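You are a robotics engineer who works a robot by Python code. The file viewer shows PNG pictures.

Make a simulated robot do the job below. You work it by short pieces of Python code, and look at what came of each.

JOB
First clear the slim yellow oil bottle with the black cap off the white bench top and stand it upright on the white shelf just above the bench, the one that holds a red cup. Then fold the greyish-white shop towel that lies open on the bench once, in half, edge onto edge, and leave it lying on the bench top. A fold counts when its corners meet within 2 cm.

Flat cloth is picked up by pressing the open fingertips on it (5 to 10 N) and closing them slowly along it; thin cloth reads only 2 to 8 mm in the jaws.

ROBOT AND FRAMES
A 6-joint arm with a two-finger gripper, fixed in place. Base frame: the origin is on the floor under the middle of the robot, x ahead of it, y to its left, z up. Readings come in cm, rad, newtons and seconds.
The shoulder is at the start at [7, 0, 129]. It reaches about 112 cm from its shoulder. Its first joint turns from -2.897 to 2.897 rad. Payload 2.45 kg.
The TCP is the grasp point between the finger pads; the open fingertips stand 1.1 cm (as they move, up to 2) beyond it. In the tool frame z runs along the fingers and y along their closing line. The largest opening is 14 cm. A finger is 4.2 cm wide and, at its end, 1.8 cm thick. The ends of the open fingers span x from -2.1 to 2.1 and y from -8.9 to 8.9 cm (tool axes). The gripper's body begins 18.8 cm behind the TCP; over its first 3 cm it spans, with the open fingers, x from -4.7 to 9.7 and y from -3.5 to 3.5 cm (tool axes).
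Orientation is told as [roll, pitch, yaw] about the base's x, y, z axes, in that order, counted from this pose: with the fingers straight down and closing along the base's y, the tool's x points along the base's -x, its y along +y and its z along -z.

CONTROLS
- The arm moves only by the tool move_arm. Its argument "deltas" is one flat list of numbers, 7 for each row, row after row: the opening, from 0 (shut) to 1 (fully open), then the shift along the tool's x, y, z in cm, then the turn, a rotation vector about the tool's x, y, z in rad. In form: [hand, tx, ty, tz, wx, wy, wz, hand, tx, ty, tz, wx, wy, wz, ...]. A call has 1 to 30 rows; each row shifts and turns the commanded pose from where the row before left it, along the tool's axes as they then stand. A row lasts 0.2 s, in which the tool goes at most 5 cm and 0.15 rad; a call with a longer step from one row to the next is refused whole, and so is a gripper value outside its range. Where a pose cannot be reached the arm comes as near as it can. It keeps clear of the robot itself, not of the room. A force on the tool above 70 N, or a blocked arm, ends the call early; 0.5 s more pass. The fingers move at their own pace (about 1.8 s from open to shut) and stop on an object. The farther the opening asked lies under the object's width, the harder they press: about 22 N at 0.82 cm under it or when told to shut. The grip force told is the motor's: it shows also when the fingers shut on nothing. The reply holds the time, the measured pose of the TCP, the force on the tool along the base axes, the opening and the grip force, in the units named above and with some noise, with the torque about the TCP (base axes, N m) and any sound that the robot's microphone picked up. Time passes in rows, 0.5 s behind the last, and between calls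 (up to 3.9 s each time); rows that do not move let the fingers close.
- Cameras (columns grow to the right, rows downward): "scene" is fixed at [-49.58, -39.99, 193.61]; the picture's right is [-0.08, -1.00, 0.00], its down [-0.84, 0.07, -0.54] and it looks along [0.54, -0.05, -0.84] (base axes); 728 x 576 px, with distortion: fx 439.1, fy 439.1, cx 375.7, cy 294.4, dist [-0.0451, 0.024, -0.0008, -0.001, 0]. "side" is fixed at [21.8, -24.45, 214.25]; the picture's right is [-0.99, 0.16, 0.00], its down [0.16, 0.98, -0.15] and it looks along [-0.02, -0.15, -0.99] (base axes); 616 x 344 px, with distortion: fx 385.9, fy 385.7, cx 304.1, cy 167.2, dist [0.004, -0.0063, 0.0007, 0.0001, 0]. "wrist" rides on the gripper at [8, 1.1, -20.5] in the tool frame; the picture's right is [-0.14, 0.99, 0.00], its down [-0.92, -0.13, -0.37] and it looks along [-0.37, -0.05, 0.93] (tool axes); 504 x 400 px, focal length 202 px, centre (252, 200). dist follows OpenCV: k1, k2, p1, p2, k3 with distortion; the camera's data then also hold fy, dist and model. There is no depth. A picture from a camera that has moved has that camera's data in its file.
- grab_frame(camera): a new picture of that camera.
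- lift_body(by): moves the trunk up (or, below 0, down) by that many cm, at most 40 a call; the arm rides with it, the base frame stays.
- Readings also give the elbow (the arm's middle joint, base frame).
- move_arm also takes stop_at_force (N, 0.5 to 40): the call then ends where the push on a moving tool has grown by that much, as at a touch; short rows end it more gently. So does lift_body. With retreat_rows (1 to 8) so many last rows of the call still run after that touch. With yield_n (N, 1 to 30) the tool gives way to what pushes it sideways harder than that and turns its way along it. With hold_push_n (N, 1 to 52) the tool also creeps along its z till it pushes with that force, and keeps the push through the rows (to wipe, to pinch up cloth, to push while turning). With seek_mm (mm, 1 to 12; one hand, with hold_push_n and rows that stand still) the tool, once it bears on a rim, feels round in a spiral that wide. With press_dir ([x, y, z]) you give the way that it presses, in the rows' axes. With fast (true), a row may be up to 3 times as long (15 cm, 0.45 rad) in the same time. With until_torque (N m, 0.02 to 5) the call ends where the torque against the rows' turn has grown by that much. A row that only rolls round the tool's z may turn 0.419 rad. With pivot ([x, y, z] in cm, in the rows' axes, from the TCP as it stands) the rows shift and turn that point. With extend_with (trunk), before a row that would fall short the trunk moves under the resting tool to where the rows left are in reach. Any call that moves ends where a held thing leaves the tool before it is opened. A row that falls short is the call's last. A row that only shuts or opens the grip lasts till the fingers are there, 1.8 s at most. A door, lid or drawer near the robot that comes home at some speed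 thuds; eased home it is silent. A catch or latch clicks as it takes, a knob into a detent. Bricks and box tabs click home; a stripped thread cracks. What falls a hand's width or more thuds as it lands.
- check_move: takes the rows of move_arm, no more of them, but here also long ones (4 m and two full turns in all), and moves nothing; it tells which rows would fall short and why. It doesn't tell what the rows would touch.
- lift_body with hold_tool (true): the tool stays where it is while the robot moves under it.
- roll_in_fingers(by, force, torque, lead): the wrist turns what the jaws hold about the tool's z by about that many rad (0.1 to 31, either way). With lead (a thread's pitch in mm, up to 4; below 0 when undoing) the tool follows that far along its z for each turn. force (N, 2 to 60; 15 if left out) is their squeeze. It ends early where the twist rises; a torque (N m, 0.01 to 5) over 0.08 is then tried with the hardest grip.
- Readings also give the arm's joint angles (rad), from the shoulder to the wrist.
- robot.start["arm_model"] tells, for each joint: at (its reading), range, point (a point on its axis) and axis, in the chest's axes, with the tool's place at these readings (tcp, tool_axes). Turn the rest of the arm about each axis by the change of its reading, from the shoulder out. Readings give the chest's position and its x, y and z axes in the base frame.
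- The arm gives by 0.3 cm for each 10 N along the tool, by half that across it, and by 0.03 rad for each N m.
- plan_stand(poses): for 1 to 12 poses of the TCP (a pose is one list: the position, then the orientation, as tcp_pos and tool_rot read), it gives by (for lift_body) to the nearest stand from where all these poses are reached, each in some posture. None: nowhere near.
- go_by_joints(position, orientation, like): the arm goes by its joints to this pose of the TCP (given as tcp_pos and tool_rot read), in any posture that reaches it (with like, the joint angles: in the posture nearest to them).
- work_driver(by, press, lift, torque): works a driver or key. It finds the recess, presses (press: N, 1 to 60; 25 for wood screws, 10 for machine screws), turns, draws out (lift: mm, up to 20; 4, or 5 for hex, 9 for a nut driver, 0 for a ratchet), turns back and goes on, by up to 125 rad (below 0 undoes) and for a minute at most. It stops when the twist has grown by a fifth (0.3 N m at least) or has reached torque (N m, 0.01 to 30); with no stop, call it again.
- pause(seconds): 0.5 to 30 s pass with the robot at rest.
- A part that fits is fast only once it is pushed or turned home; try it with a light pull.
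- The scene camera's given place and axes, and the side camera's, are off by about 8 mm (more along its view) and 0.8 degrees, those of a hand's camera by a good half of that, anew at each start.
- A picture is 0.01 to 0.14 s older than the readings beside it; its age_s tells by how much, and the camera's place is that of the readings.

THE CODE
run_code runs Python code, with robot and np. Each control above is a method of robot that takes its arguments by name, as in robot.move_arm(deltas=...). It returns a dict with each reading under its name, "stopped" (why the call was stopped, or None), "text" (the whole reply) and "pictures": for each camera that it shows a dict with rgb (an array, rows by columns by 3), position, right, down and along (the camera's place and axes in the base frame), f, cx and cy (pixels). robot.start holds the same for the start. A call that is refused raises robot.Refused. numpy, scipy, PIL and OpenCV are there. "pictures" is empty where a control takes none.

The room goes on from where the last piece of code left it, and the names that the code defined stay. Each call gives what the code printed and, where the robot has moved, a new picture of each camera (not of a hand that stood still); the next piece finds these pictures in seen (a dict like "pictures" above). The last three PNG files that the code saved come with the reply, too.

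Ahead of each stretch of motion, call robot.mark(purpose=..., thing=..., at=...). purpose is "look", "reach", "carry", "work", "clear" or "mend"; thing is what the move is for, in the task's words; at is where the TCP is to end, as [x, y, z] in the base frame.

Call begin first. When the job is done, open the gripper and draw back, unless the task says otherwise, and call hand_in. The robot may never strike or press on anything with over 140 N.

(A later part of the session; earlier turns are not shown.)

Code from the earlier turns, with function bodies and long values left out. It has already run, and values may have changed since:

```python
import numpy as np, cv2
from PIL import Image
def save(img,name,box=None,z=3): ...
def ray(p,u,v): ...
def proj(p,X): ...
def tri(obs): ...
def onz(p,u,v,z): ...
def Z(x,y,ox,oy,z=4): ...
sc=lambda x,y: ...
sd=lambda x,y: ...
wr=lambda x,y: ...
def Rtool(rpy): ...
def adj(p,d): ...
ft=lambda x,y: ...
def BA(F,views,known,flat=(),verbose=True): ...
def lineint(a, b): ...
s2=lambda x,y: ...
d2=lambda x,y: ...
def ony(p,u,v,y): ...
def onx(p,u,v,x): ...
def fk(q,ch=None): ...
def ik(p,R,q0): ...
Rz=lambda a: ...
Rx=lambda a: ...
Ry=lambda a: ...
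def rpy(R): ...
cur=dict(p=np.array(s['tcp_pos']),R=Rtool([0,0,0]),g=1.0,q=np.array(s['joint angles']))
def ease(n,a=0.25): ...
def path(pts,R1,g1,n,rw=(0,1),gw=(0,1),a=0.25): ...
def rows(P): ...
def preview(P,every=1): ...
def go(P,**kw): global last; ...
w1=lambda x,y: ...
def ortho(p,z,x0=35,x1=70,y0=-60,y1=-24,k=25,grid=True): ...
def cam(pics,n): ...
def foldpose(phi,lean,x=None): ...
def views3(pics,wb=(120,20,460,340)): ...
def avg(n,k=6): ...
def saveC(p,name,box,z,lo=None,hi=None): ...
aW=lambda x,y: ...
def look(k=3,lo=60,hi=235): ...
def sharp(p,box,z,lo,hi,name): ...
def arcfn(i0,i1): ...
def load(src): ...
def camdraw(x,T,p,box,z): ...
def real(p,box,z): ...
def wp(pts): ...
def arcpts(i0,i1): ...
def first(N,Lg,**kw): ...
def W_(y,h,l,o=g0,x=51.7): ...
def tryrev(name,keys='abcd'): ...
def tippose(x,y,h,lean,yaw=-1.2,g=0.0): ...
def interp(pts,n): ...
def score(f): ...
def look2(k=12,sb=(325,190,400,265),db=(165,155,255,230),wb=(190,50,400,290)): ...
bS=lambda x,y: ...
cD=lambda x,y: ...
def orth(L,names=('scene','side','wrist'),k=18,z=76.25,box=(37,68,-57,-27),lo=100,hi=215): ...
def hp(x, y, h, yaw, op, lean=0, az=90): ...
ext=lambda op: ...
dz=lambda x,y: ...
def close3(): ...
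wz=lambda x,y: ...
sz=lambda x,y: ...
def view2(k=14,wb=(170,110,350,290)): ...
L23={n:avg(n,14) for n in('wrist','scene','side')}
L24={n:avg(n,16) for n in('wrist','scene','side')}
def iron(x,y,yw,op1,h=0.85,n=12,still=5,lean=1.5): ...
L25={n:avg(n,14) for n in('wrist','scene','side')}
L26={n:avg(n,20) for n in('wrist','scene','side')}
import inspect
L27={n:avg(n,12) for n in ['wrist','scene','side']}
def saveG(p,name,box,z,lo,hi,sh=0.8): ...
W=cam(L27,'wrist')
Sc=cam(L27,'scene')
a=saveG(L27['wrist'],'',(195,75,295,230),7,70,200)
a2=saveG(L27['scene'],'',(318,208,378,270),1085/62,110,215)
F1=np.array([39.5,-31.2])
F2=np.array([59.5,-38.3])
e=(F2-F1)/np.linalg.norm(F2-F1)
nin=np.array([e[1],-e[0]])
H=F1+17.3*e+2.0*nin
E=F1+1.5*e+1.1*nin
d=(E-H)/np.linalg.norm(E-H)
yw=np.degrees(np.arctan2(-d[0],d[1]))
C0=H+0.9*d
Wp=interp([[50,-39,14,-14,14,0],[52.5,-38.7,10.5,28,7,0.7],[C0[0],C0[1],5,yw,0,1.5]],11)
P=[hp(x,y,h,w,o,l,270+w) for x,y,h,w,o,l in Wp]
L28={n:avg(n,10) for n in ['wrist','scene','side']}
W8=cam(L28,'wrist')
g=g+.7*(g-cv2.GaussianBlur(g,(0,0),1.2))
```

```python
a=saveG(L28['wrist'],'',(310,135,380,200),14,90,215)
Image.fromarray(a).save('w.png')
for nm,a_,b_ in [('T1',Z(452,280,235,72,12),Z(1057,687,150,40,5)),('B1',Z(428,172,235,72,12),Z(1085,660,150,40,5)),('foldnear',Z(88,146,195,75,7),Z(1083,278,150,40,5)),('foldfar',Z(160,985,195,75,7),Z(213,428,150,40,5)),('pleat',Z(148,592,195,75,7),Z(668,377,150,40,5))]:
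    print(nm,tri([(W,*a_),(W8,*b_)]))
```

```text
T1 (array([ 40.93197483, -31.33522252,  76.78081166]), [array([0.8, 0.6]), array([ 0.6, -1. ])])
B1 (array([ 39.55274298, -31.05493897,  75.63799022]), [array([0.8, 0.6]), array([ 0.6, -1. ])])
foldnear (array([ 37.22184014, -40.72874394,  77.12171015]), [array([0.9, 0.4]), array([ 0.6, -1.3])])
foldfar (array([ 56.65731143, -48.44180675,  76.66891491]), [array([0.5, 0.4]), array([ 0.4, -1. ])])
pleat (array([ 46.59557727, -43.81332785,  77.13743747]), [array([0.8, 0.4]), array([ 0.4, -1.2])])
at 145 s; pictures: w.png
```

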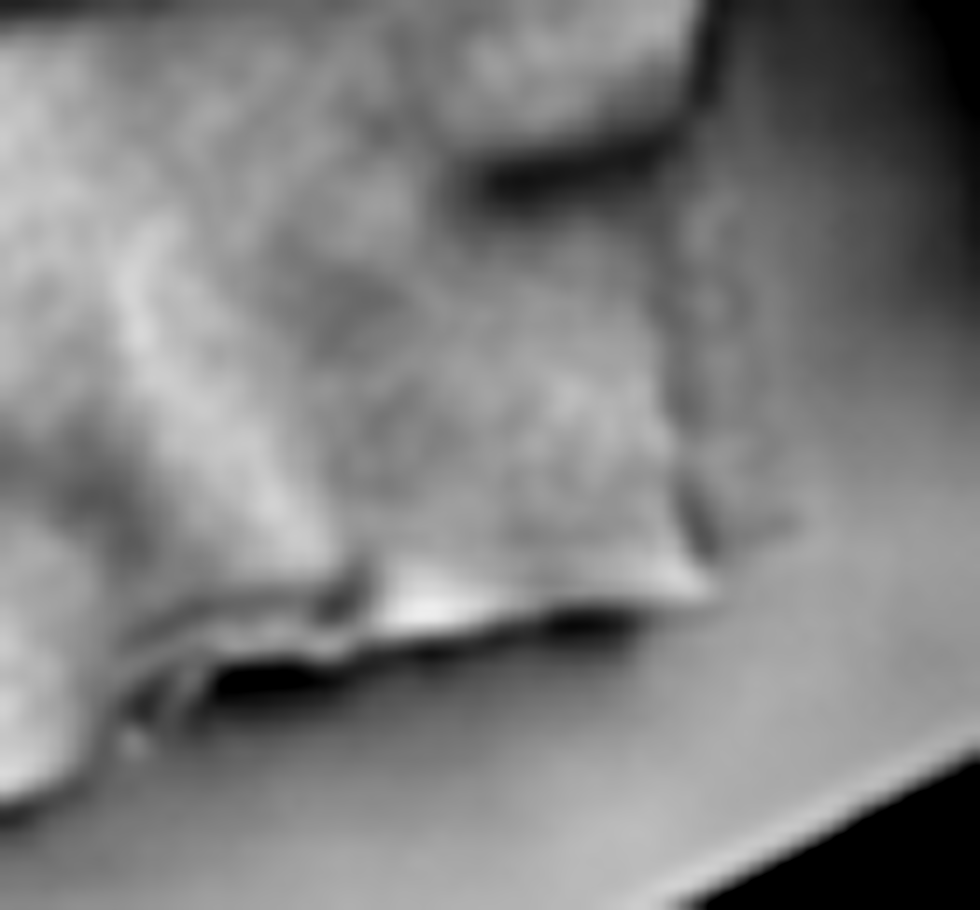

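```python
H=np.array([52.8,-41.6]);E=np.array([40.2,-31.9]);d=(E-H)/np.linalg.norm(E-H);yw=np.degrees(np.arctan2(-d[0],d[1]));C0=H+0.9*d
print(yw,C0)
Wp=interp([[54.3,-38.52,5,67.2],[52.5,-40.6,3.2,56],[C0[0],C0[1],0.9,yw]],6)
P=[hp(x,y,h,w,0,1.5,270+w) for x,y,h,w in Wp]
preview(P,2)
robot.mark(purpose='reach',thing='greyish-white shop towel',at=[float(C0[0]),float(C0[1]),78.8])
r=go(P)
r=go([P[-1]]*6,hold_push_n=7)
```

```text
52.4094387316383 [ 52.08684887 -41.05098683]
max step 1.33 0.082
0 [ 53.6 -39.5  82.6] q [ 0.7   1.08  1.52 -0.01  0.57 -1.78] el [ 36. -25. 145.] wr [ 54. -40. 115.] cam [ 49. -46. 103.] 0.0
2 [ 52.5 -40.6  81.3] q [ 0.73  1.1   1.51 -0.01  0.56 -1.7 ] el [ 36. -26. 144.] wr [ 53. -41. 113.] cam [ 48. -47. 102.] 0.0
4 [ 52.2 -41.   79.9] q [ 0.74  1.13  1.49 -0.    0.55 -1.66] el [ 36. -26. 143.] wr [ 53. -42. 112.] cam [ 47. -47. 100.] 0.0
5 [ 52.1 -41.1  79. ] q [ 0.74  1.15  1.48 -0.    0.54 -1.65] el [ 36. -27. 142.] wr [ 53. -42. 111.] cam [ 47. -47. 100.] 0.0
clock: 146.8
tcp_pos: [52.23, -41.22, 79.24]
tool_rot: [0.031, -0.002, 0.919]
wrist_force: [0.2, 0.0, -0.6]
moment: [0.03, 0.01, 0.01]
opening: 0.0
gripper_force: 20.7
joint angles: [0.737, 1.147, 0.0, 1.475, -0.003, 0.55, -1.653]
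elbow: [36.28, -26.61, 142.92]
joints allow a turn about the tool's z of: [4.538, -1.222]
trunk travel left (down, up): [-10.0, 13.0]
chest position: [3.97, 0.11, 129.03]
chest axes: [[1.0, 0.0, 0.0001], [0.0, 1.0, -0.0001], [-0.0001, 0.0001, 1.0]]
cmd [ 52.13 -41.08  79.05] [0.026 0.    0.915]
clock: 148.3
tcp_pos: [52.32, -41.23, 78.1]
tool_rot: [0.024, -0.002, 0.911]
wrist_force: [-1.0, 1.3, 6.7]
mean force: [-0.45, 0.45, 2.92]
moment: [-0.02, -0.01, 0.01]
opening: 0.0
gripper_force: 20.8
joint angles: [0.738, 1.166, 0.0, 1.466, -0.002, 0.534, -1.649]
elbow: [36.79, -26.7, 141.36]
joints allow a turn about the tool's z of: [4.538, -1.222]
trunk travel left (down, up): [-10.0, 13.0]
chest position: [3.94, 0.12, 129.04]
chest axes: [[1.0, 0.0, 0.0004], [0.0, 1.0, -0.0003], [-0.0004, 0.0003, 1.0]]
cmd [ 52.32 -41.23  78.1 ] [0.026 0.    0.915]
at 148 s; pictures: scene, wrist, side
```

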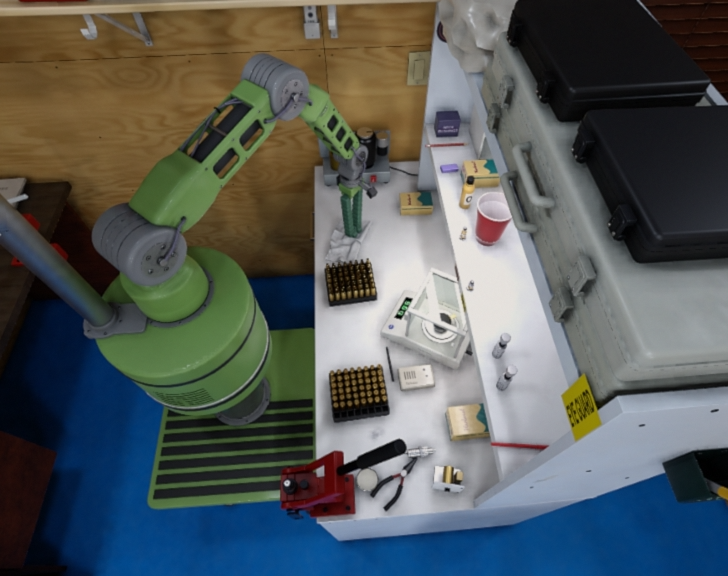

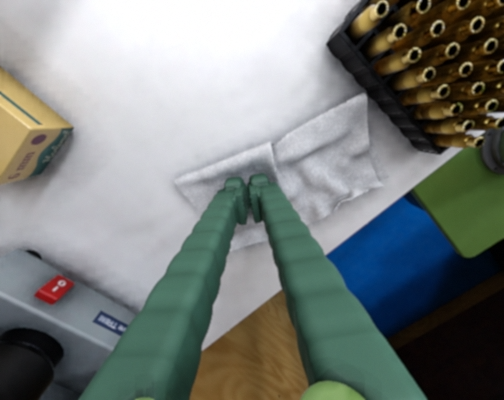

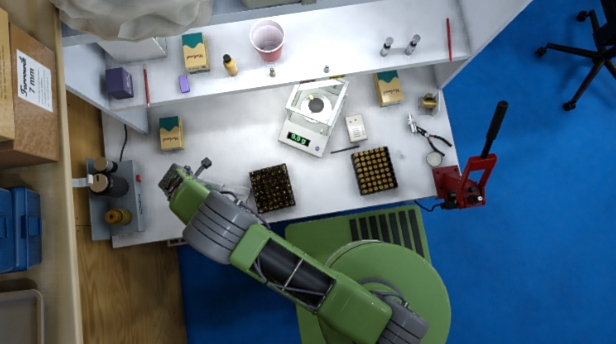

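```python
def drop(o): return 0.5*(0.9*(o/14)**2+0.9*((o/2-1.6)/5.4)**2-0.079)
def sw(o,g,dh=0,F=7):
    c=C0+d*o/2;lv=o/2+0.9
    h=o/2*np.sin(np.radians(1.5))-drop(o)-0.03*F*(lv**2-0.81)/100+dh
    p,R,_=hp(*c,h-0.2,yw,o,1.5,270+yw);return p,R,g/14
cur['p'],cur['R']=sw(0,0)[:2]
os_=np.linspace(0,8.4,13)
P=[sw(os_[i],os_[min(i+1,12)]) for i in range(13)]
for p in P[::3]:print(p[0].round(2),p[2])
robot.mark(purpose='work',thing='greyish-white shop towel',at=[float(x) for x in sw(14,14)[0]])
r=go(P,)
L29={n:avg(n,6) for n in ['wrist','scene']}
g=L29['wrist']['rgb'];g=g+.7*(g-cv2.GaussianBlur(g,(0,0),1.2))
Image.fromarray(np.clip((cv2.resize(g[70:290,120:420],None,fx=5,fy=5,interpolation=cv2.INTER_CUBIC)-50)*1.4,0,255).astype('u1')).save('w.png')
```

```text
[ 52.13 -41.08  77.95] 0.05
[ 51.3  -40.44  78.  ] 0.2
[ 50.46 -39.8   77.98] 0.35000000000000003
[ 49.63 -39.16  77.91] 0.5000000000000001
[ 48.8  -38.52  77.78] 0.6
clock: 152.4
tcp_pos: [49.06, -38.71, 77.95]
tool_rot: [0.009, -0.002, 0.913]
wrist_force: [1.6, -0.9, 6.5]
moment: [-0.27, -0.36, -0.01]
opening: 8.49
gripper_force: 1.6
joint angles: [0.745, 1.112, 0.0, 1.632, 0.002, 0.407, -1.66]
elbow: [35.62, -26.56, 143.87]
joints allow a turn about the tool's z of: [4.538, -1.222]
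trunk travel left (down, up): [-10.0, 13.0]
chest position: [3.95, 0.12, 129.04]
chest axes: [[1.0, 0.0, 0.0003], [0.0, 1.0, -0.0003], [-0.0003, 0.0003, 1.0]]
cmd [ 48.8  -38.52  77.78] [0.026 0.    0.915]
at 152 s; pictures: scene, wrist, side, w.png
```

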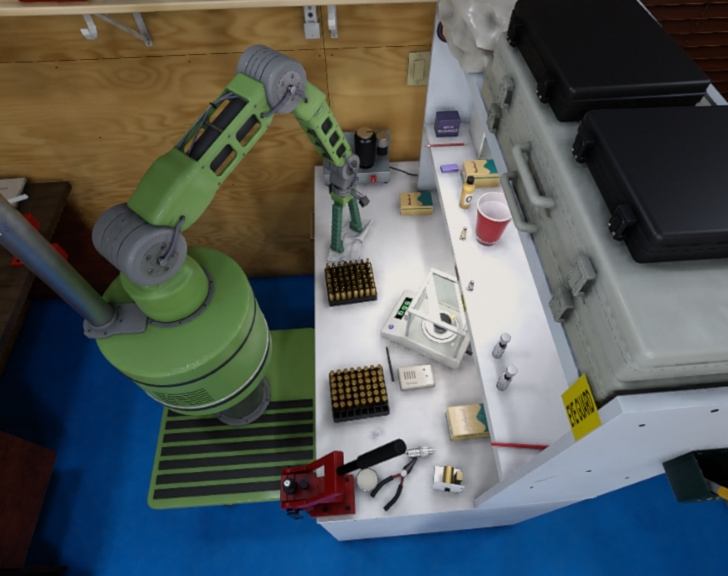

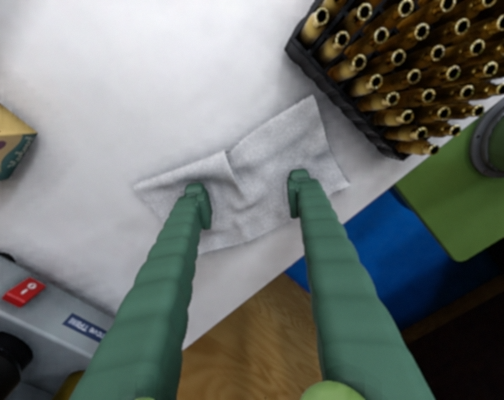

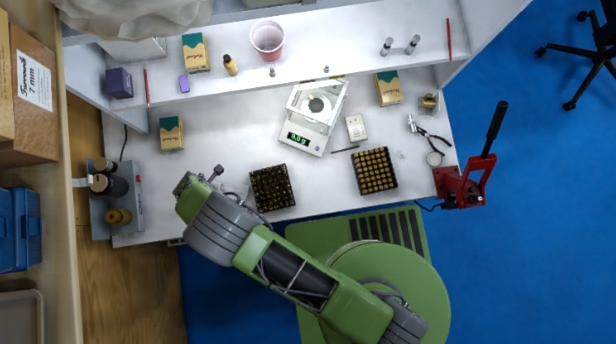

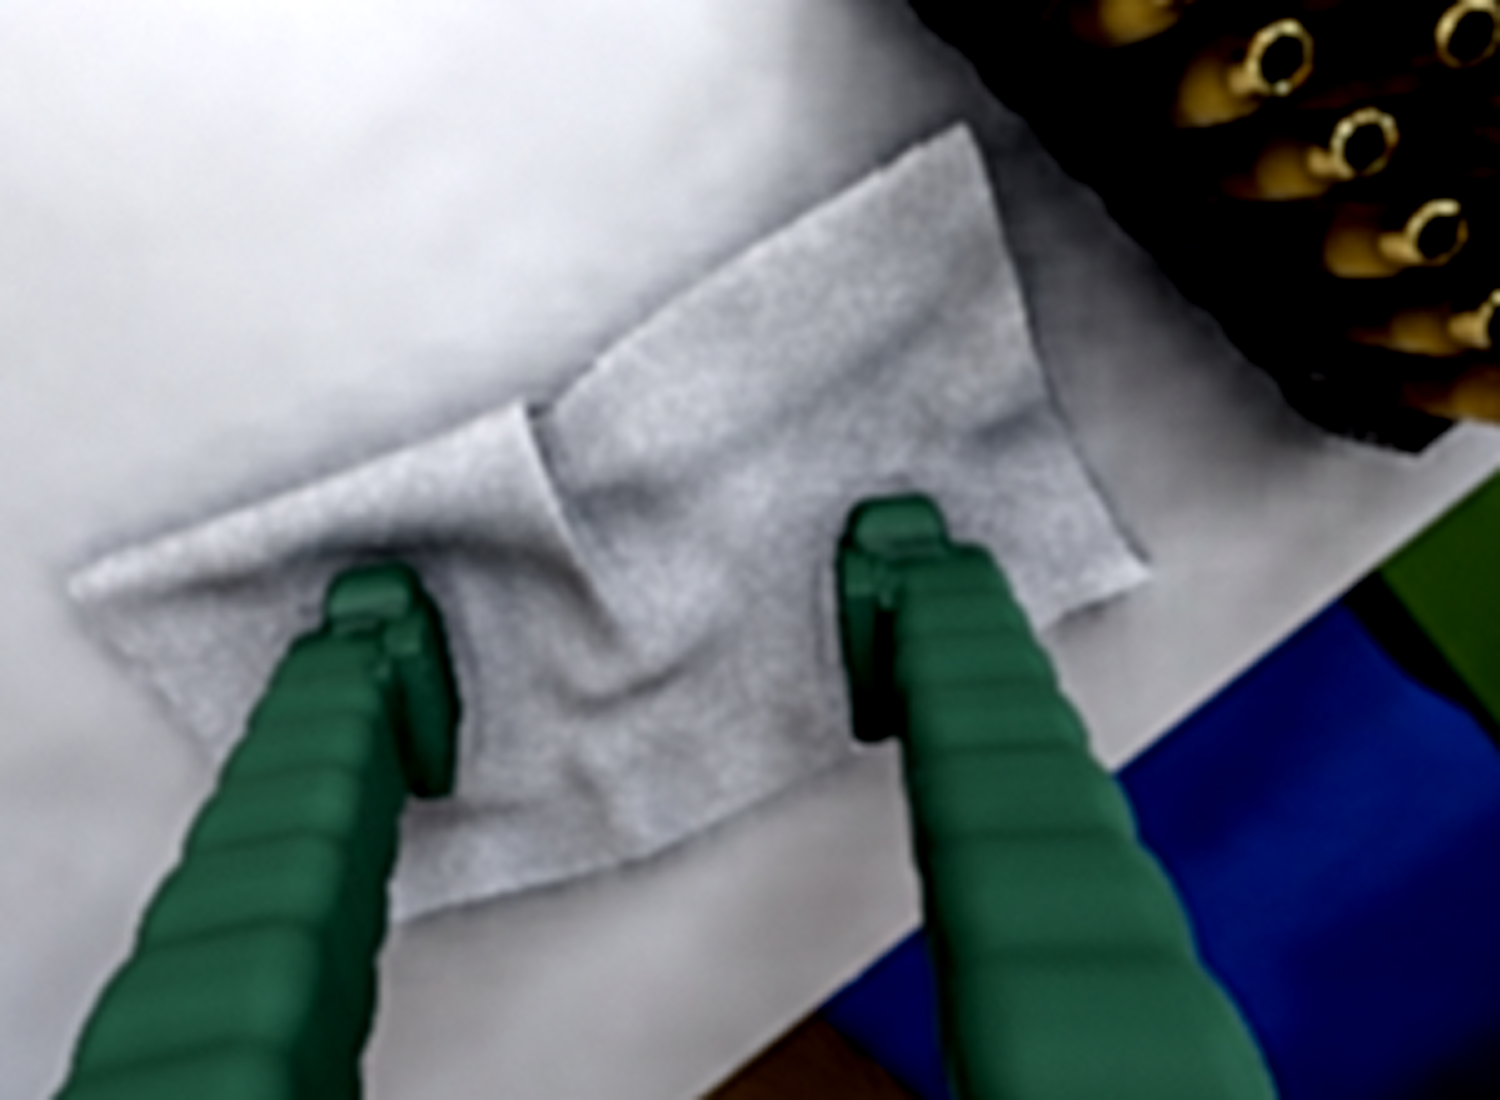

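```python
L29['wrist']=avg('wrist',14)
W9=cam(L29,'wrist')
a=saveG(L29['wrist'],'',(305,135,375,205),13,90,205)
Image.fromarray(a).save('w.png')
Image.fromarray(np.clip(orth(L29,names=('scene','wrist'),box=(33,65,-53,-26),k=22,lo=(100,100),hi=(215,215)),0,255).astype('u1')).save('o.png')
for z in (76.3,76.8,77.3): print(onz(W9,*Z(1155,575,120,70,5),z))
print(proj(W9,[39.5,-31.2,76.25]))
```

```text
[ 40.24495094 -31.38486667  76.3       ]
[ 40.31376975 -31.68336818  76.8       ]
[ 40.38258856 -31.98186969  77.3       ]
[[356.82308379 180.98861797]]
at 152 s; pictures: w.png, o.png
```

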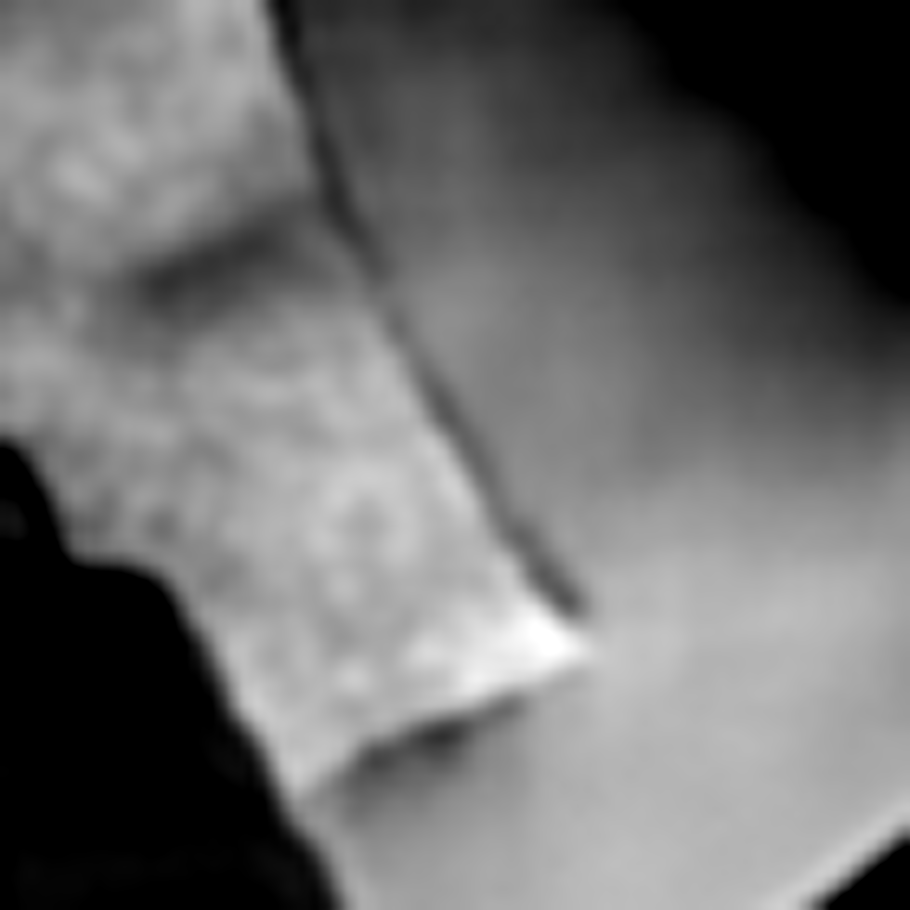

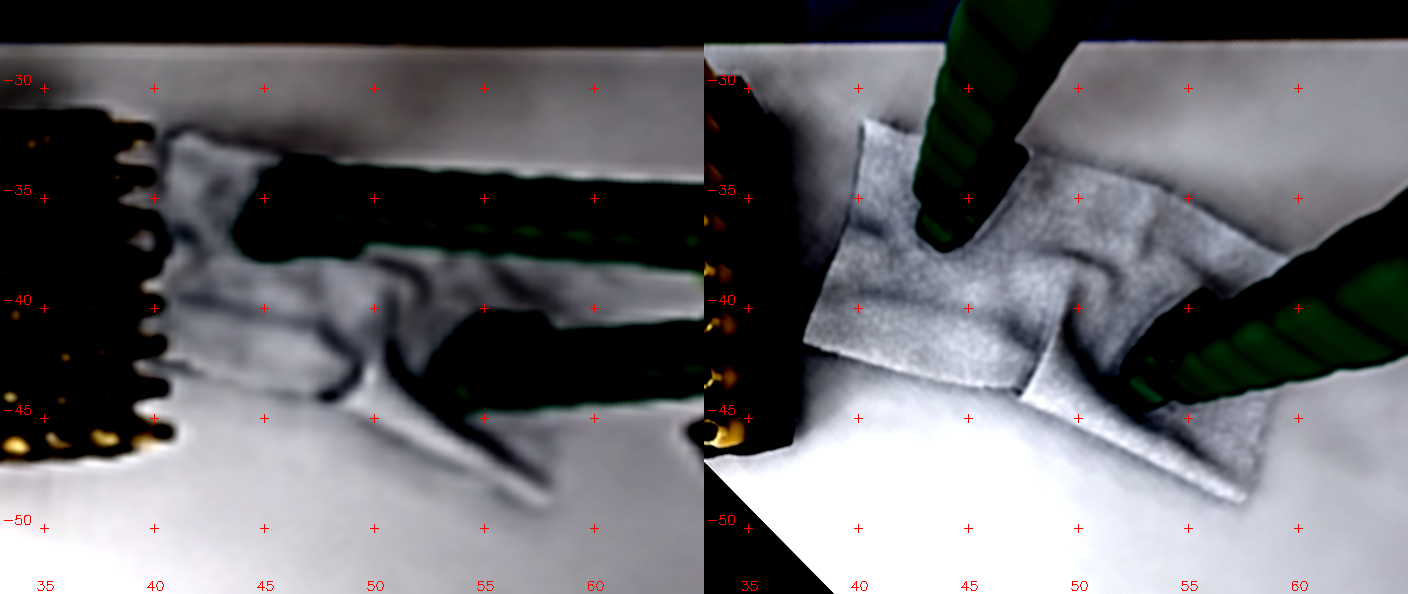

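```python
os_=np.linspace(8.4,14,9)
P=[sw(os_[i],os_[min(i+1,8)]) for i in range(9)]
r=go(P)
```

```text
clock: 156.2
tcp_pos: [46.87, -37.0, 77.23]
tool_rot: [0.004, 0.004, 0.912]
wrist_force: [2.6, -0.9, 9.4]
moment: [-0.27, -0.34, 0.01]
opening: 13.99
gripper_force: 0.5
joint angles: [0.747, 1.094, 0.0, 1.728, -0.01, 0.325, -1.649]
elbow: [35.42, -26.55, 144.44]
joints allow a turn about the tool's z of: [4.538, -1.396]
trunk travel left (down, up): [-10.0, 13.0]
chest position: [3.95, 0.11, 129.04]
chest axes: [[1.0, 0.0, 0.0003], [0.0, 1.0, -0.0002], [-0.0003, 0.0002, 1.0]]
cmd [ 46.58 -36.81  77.14] [0.026 0.    0.915]
at 156 s; pictures: scene, wrist, side
```

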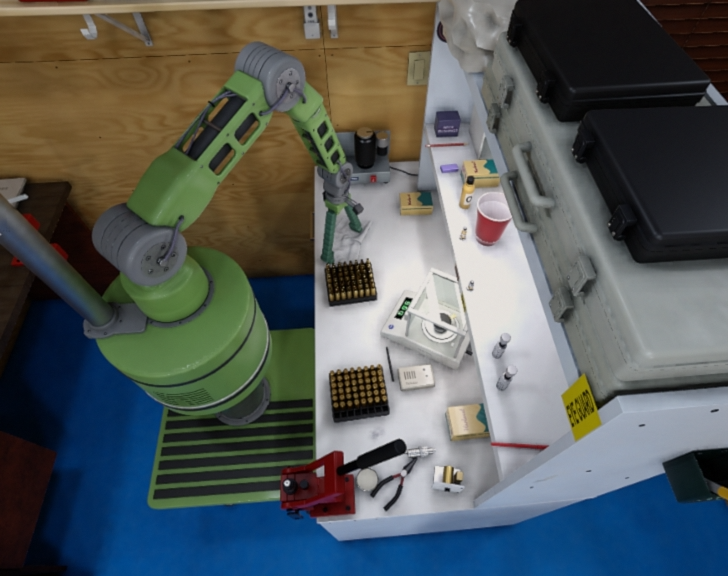

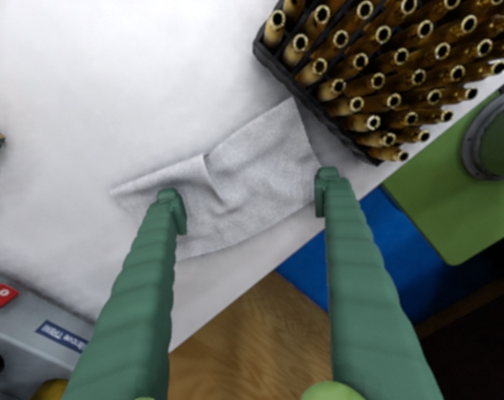

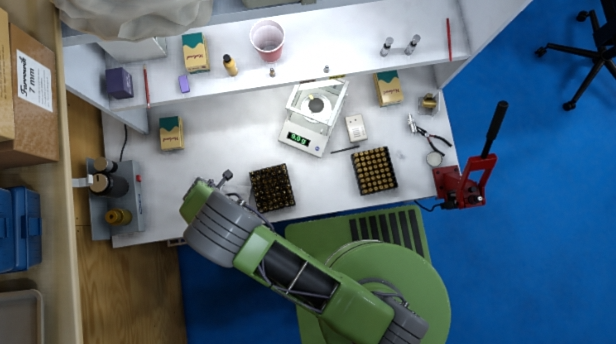

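```python
p0=cur['p'];h0=p0[2]-78.15
Wp=np.vstack([[p0[0]-.04,p0[1]+.03,h0+0.5,1.5],[p0[0]-.04,p0[1]+.03,h0+1.4,1.3],interp([[p0[0]-.04,p0[1]+.03,h0+1.4,1.3],[47.3,-35.8,6,0.7],[50,-29,13,0]],8)])
P=[hp(x,y,h,yw,14,l,270+yw) for x,y,h,l in Wp]
preview(P,3)
robot.mark(purpose='clear',thing='greyish-white shop towel',at=[50,-29,91.15])
r=go(P)
L30={n:avg(n,14) for n in ['wrist','scene','side']}
g=L30['wrist']['rgb'];g=g+.7*(g-cv2.GaussianBlur(g,(0,0),1.2))
Image.fromarray(np.clip((cv2.resize(g[30:230,130:380],None,fx=6,fy=6,interpolation=cv2.INTER_CUBIC)-50)*1.4,0,255).astype('u1')).save('w.png')
Image.fromarray(np.clip(orth(L30,names=('scene','wrist'),box=(33,65,-53,-26),k=24,lo=(100,100),hi=(215,215)),0,255).astype('u1')).save('o.png')
```

```text
max step 3.14 0.003
0 [ 46.6 -36.8  77.6] q [ 0.75  1.09  1.72 -0.01  0.36 -1.66] el [ 35. -26. 145.] wr [ 47. -37. 110.] cam [ 41. -43.  98.] 1.0
3 [ 46.8 -36.5  81.2] q [ 0.74  1.01  1.77 -0.    0.38 -1.65] el [ 35. -25. 148.] wr [ 47. -37. 113.] cam [ 41. -42. 102.] 1.0
6 [ 47.7 -35.   85.8] q [ 0.71  0.91  1.83 -0.    0.41 -1.62] el [ 34. -23. 151.] wr [ 48. -35. 118.] cam [ 42. -41. 106.] 1.0
9 [ 50.  -29.   91.2] q [ 0.59  0.77  1.93  0.    0.44 -1.51] el [ 33. -18. 156.] wr [ 50. -29. 123.] cam [ 44. -35. 112.] 1.0
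clock: 158.7
tcp_pos: [50.08, -29.11, 91.01]
tool_rot: [0.0, 0.002, 0.91]
wrist_force: [-0.1, 0.0, 0.8]
moment: [0.06, 0.0, -0.03]
opening: 13.99
gripper_force: 0.1
joint angles: [0.592, 0.773, 0.0, 1.925, -0.009, 0.445, -1.496]
elbow: [33.53, -17.76, 155.93]
joints allow a turn about the tool's z of: [4.538, -1.396]
trunk travel left (down, up): [-10.0, 13.0]
chest position: [3.98, 0.04, 129.03]
chest axes: [[1.0, 0.0, 0.0], [0.0, 1.0, 0.0004], [0.0, -0.0004, 1.0]]
cmd [ 50.   -29.    91.15] [0.    0.    0.915]
at 159 s; pictures: scene, wrist, side, w.png, o.png
```

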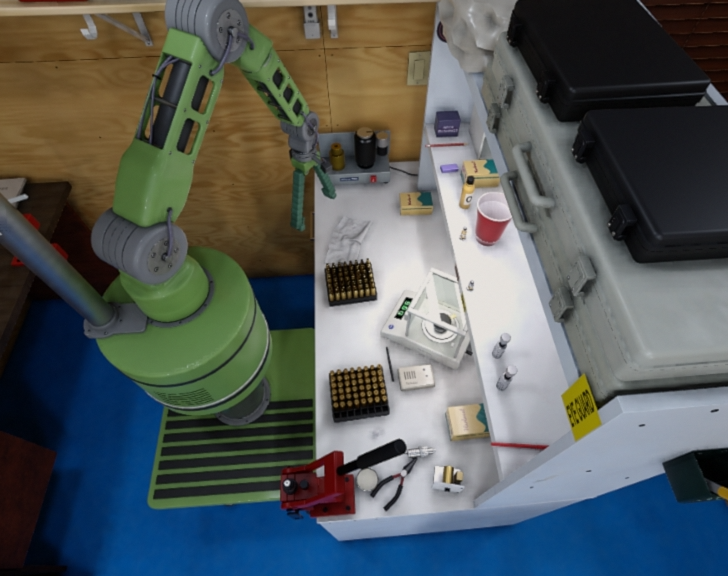

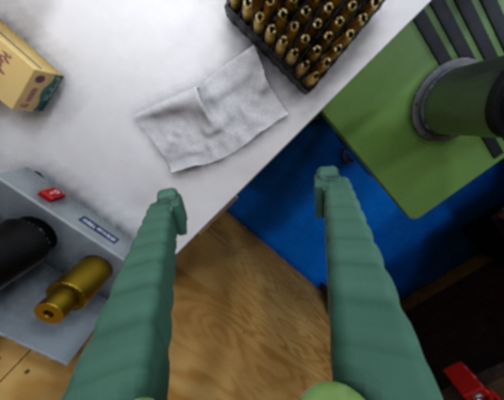

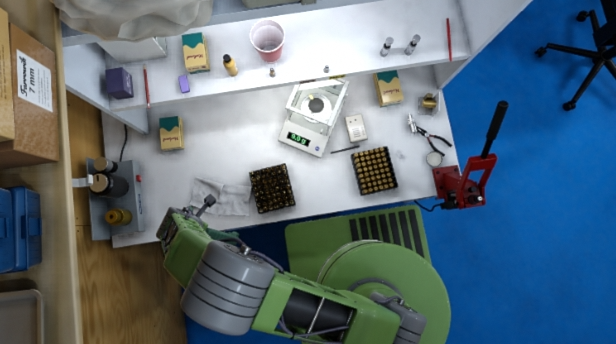

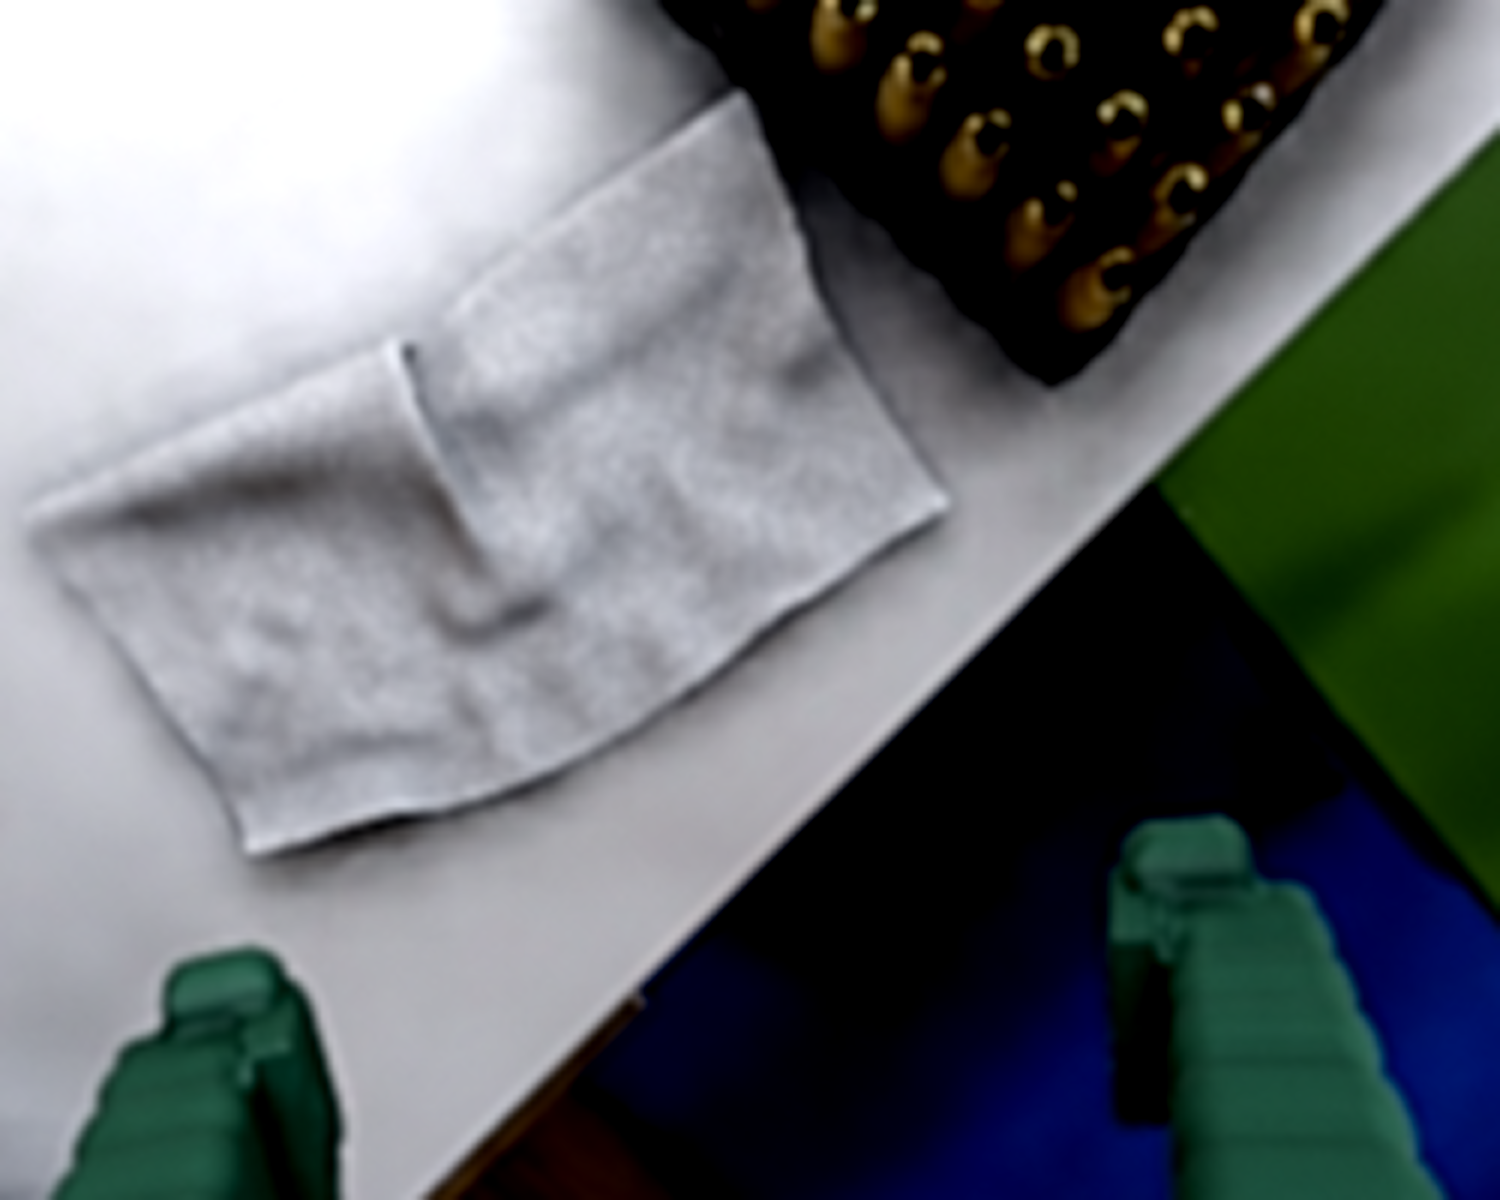

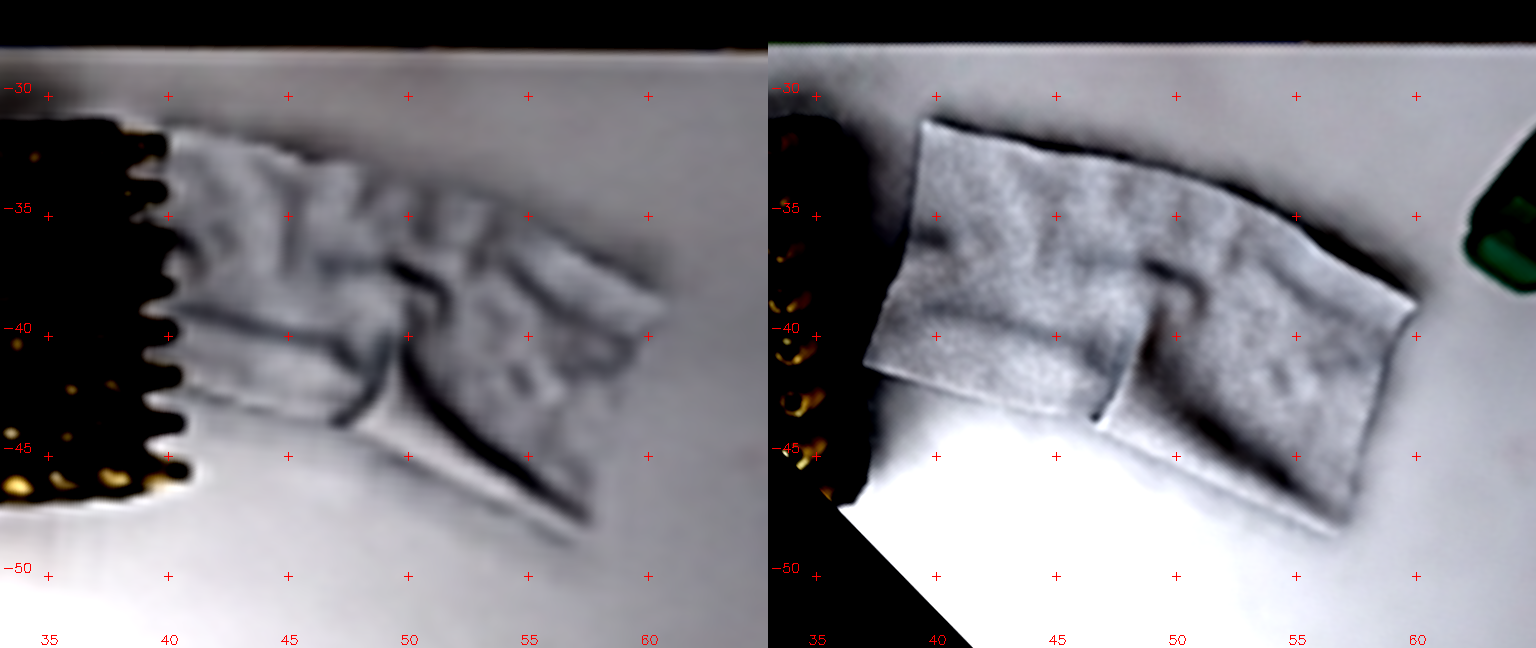

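```python
a=saveG(L30['wrist'],'',(258,88,303,133),16,90,205)
b=saveG(L30['wrist'],'',(152,145,197,190),16,90,205)
Image.fromarray(np.hstack([a,b])).save('w.png')
a=saveG(L30['side'],'',(178,170,262,222),14,110,215)
Image.fromarray(a).save('d.png')
a=saveG(L30['scene'],'',(318,208,378,270),16,110,215)
Image.fromarray(a).save('s.png')
```

```text
at 159 s; pictures: w.png, d.png, s.png
```

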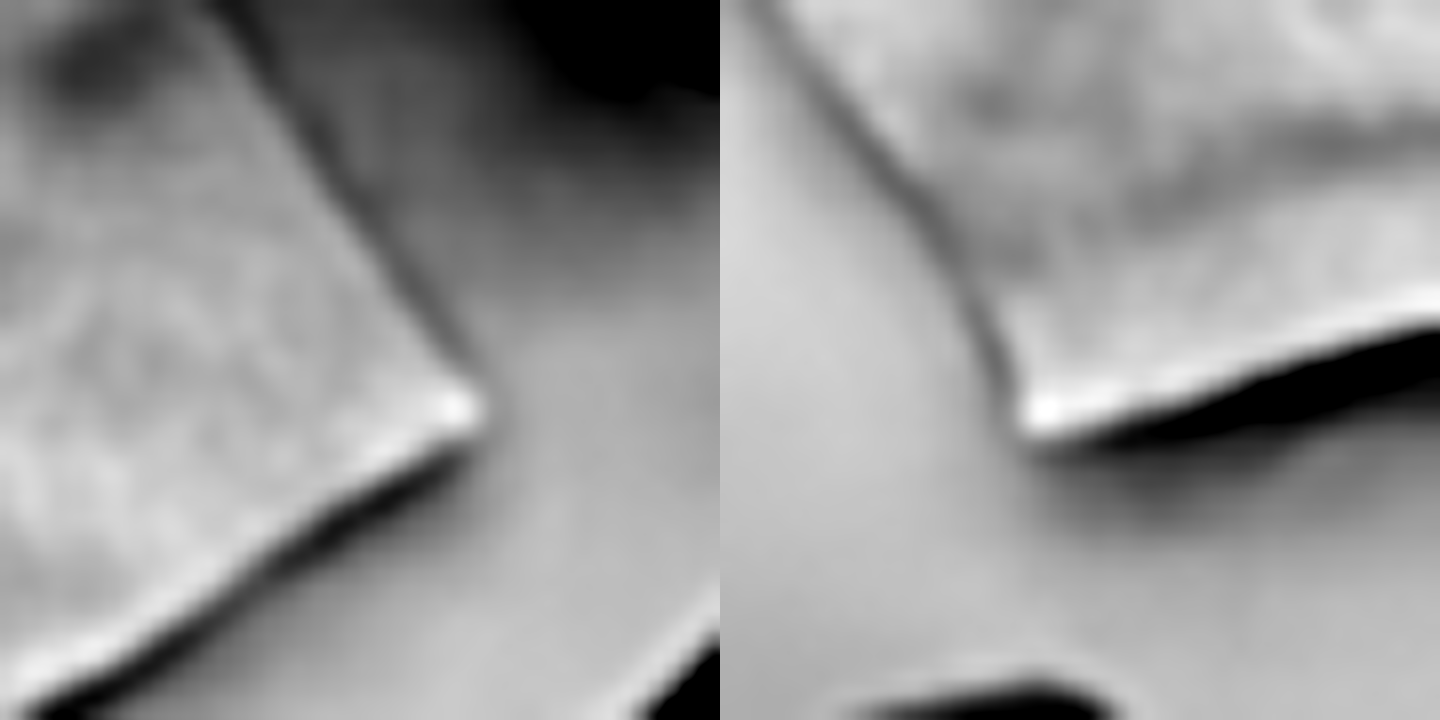

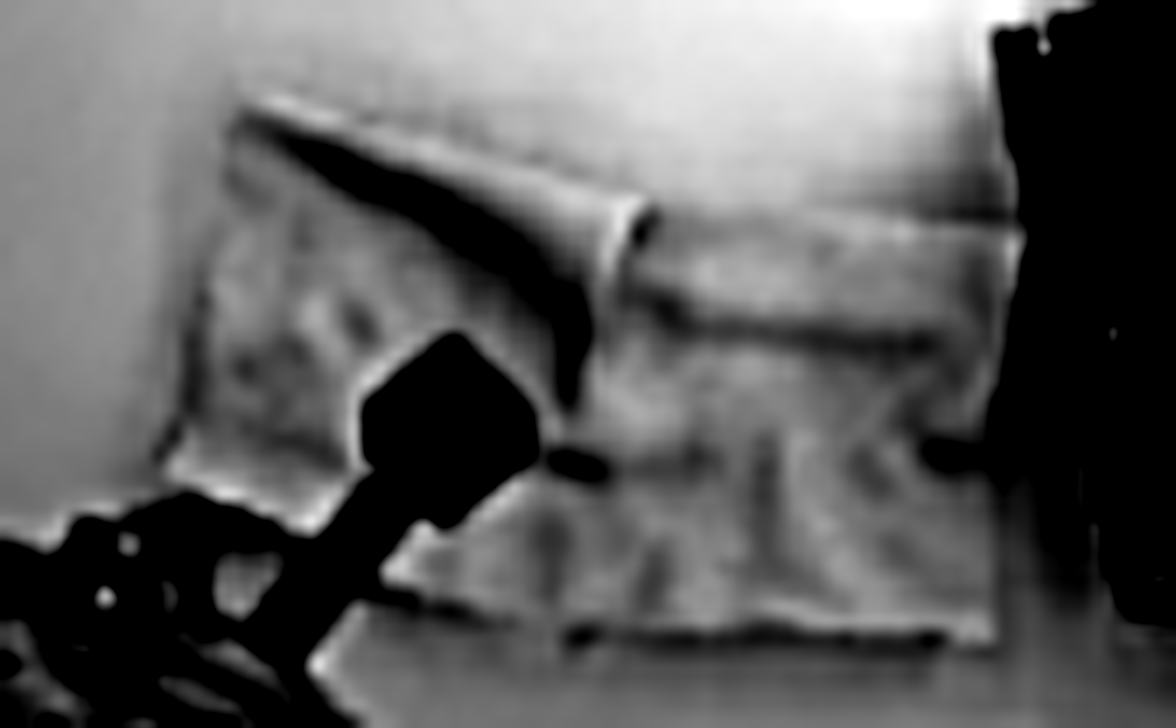

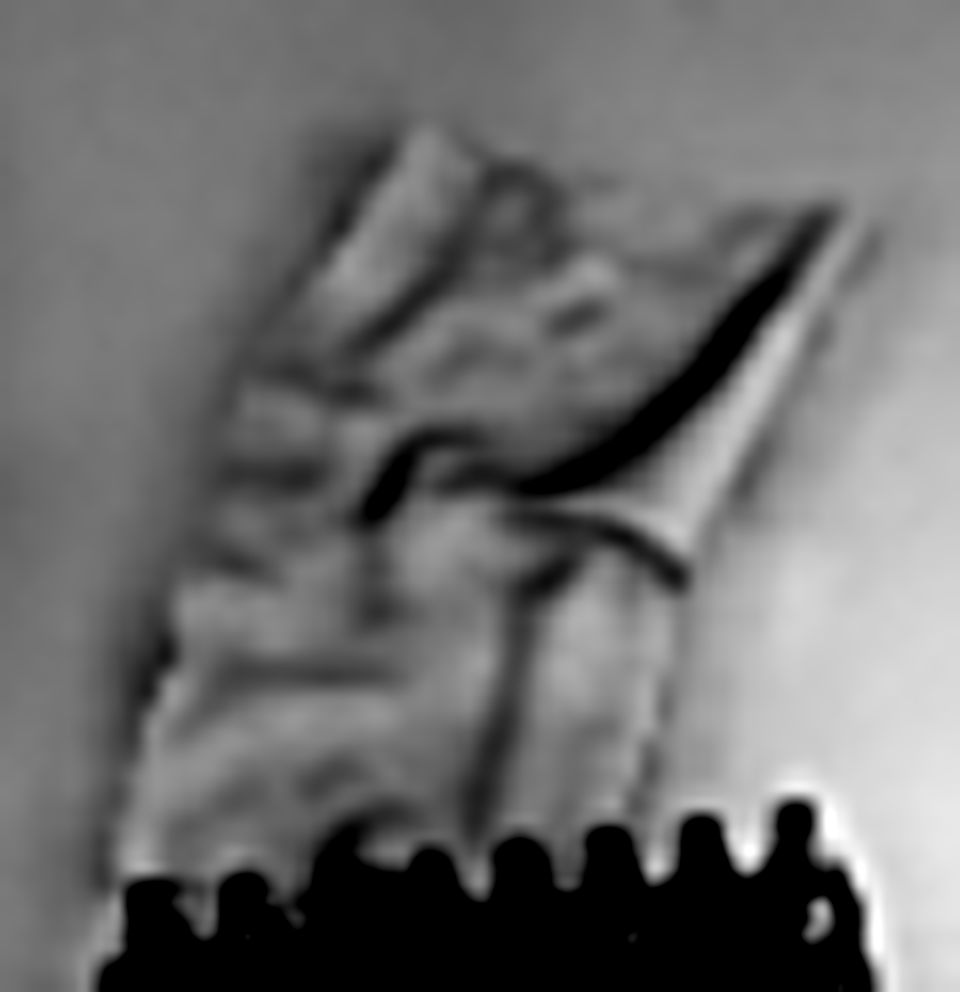

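```python
W0=cam(L30,'wrist');S0=cam(L30,'scene');D0=cam(L30,'side')
print('T2',tri([(W0,*Z(302,440,152,145,16)),(S0,*Z(425,120,318,208,16))]))
print('T2 3',tri([(W0,*Z(302,440,152,145,16)),(S0,*Z(425,120,318,208,16)),(D0,*Z(165,468,178,170,14))]))
print('T1',tri([(W0,*Z(490,412,258,88,16)),(D0,*Z(995,645,178,170,14))]))
ims=[]
for L in (L23,L24,L25,L26,L30):
    try:
        ims.append(np.clip(orth(L,names=('wrist',),box=(50,65,-52,-32),k=22,lo=(100,),hi=(215,)),0,255).astype('u1'))
    except Exception as ex: print(ex)
ims2=[]
for L in (L23,L24,L25,L26,L30):
    try:
        ims2.append(np.clip(orth(L,names=('scene',),box=(50,65,-52,-32),k=22,lo=(100,),hi=(215,)),0,255).astype('u1'))
    except Exception as ex: print(ex);ims2.append(ims[0]*0)
Image.fromarray(np.vstack([np.hstack(ims),np.hstack(ims2)])).save('o.png')
```

```text
T2 (array([ 59.50671697, -38.68770424,  77.66584626]), [array([-0.9, -0.4]), array([-0.4,  0.2])])
T2 3 (array([ 59.50118924, -38.81594561,  77.70831119]), [array([-1.6, -0.8]), array([-0. ,  0.1]), array([0.2, 0.7])])
T1 (array([ 39.6254462 , -31.19102349,  77.86397616]), [array([-0., -0.]), array([-0.,  0.])])
at 159 s; pictures: o.png
```

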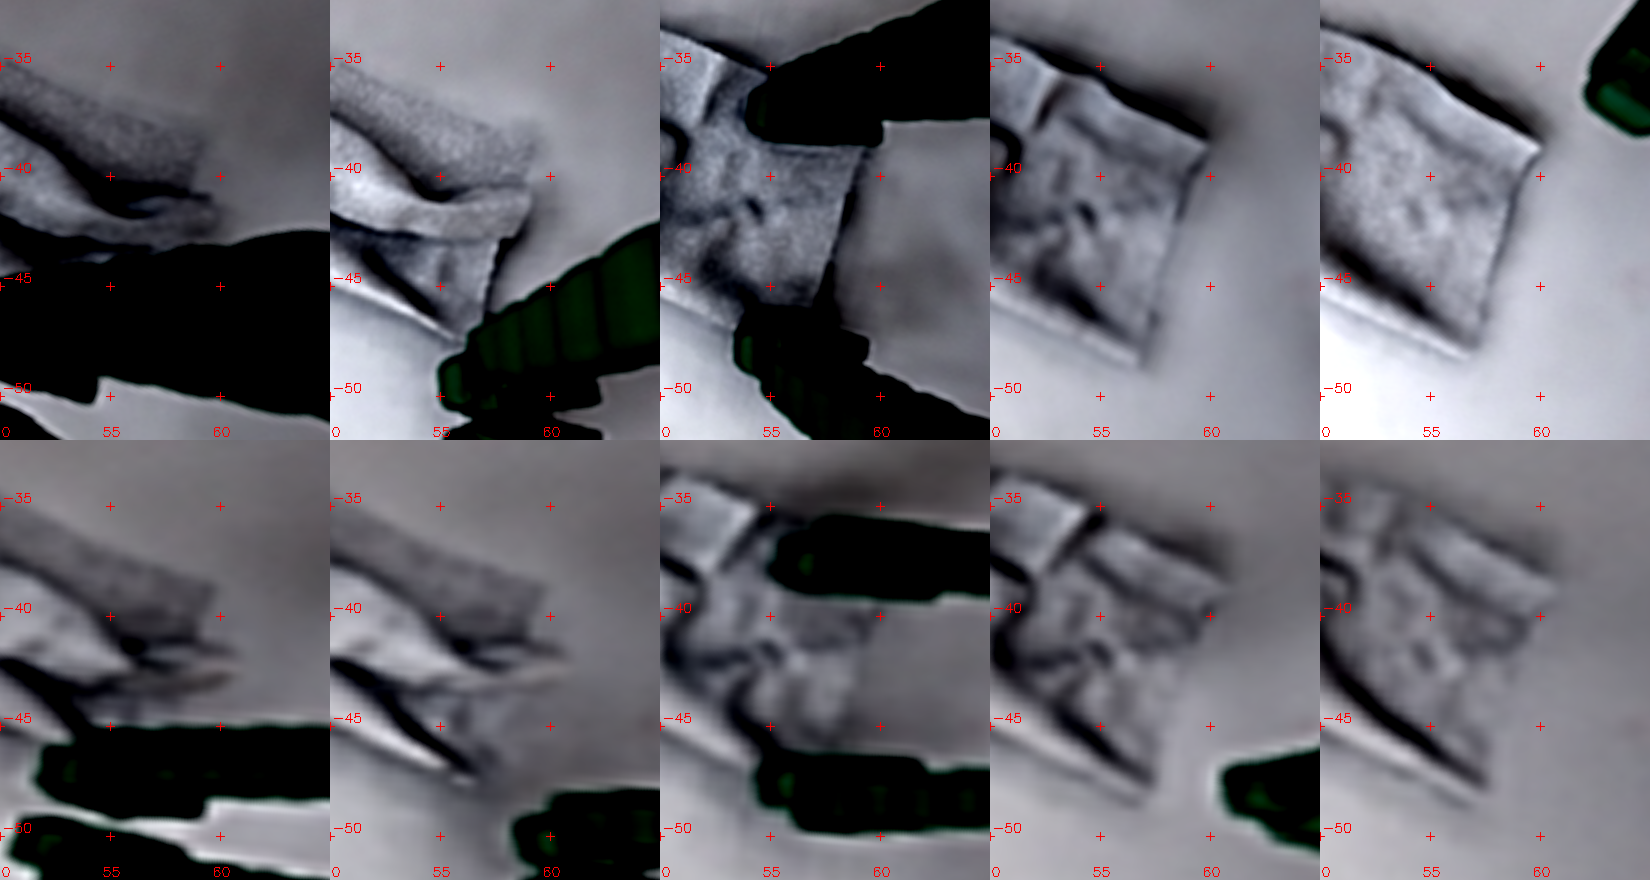

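```python
out=[]
for n,box in (('scene',(290,100,560,540)),('side',(80,0,500,250))):
    a=robot.start['pictures'][n]['rgb'].astype('f4');b=L30[n]['rgb']
    cr=lambda im:cv2.resize(im[box[1]:box[3],box[0]:box[2]],None,fx=2.4 if n=='scene' else 2,fy=2.4 if n=='scene' else 2,interpolation=cv2.INTER_CUBIC).clip(0,255).astype('u1')
    Image.fromarray(np.hstack([cr(a),cr(b)])).save(n+'_cmp.png')
```

```text
at 159 s; pictures: scene_cmp.png, side_cmp.png
```

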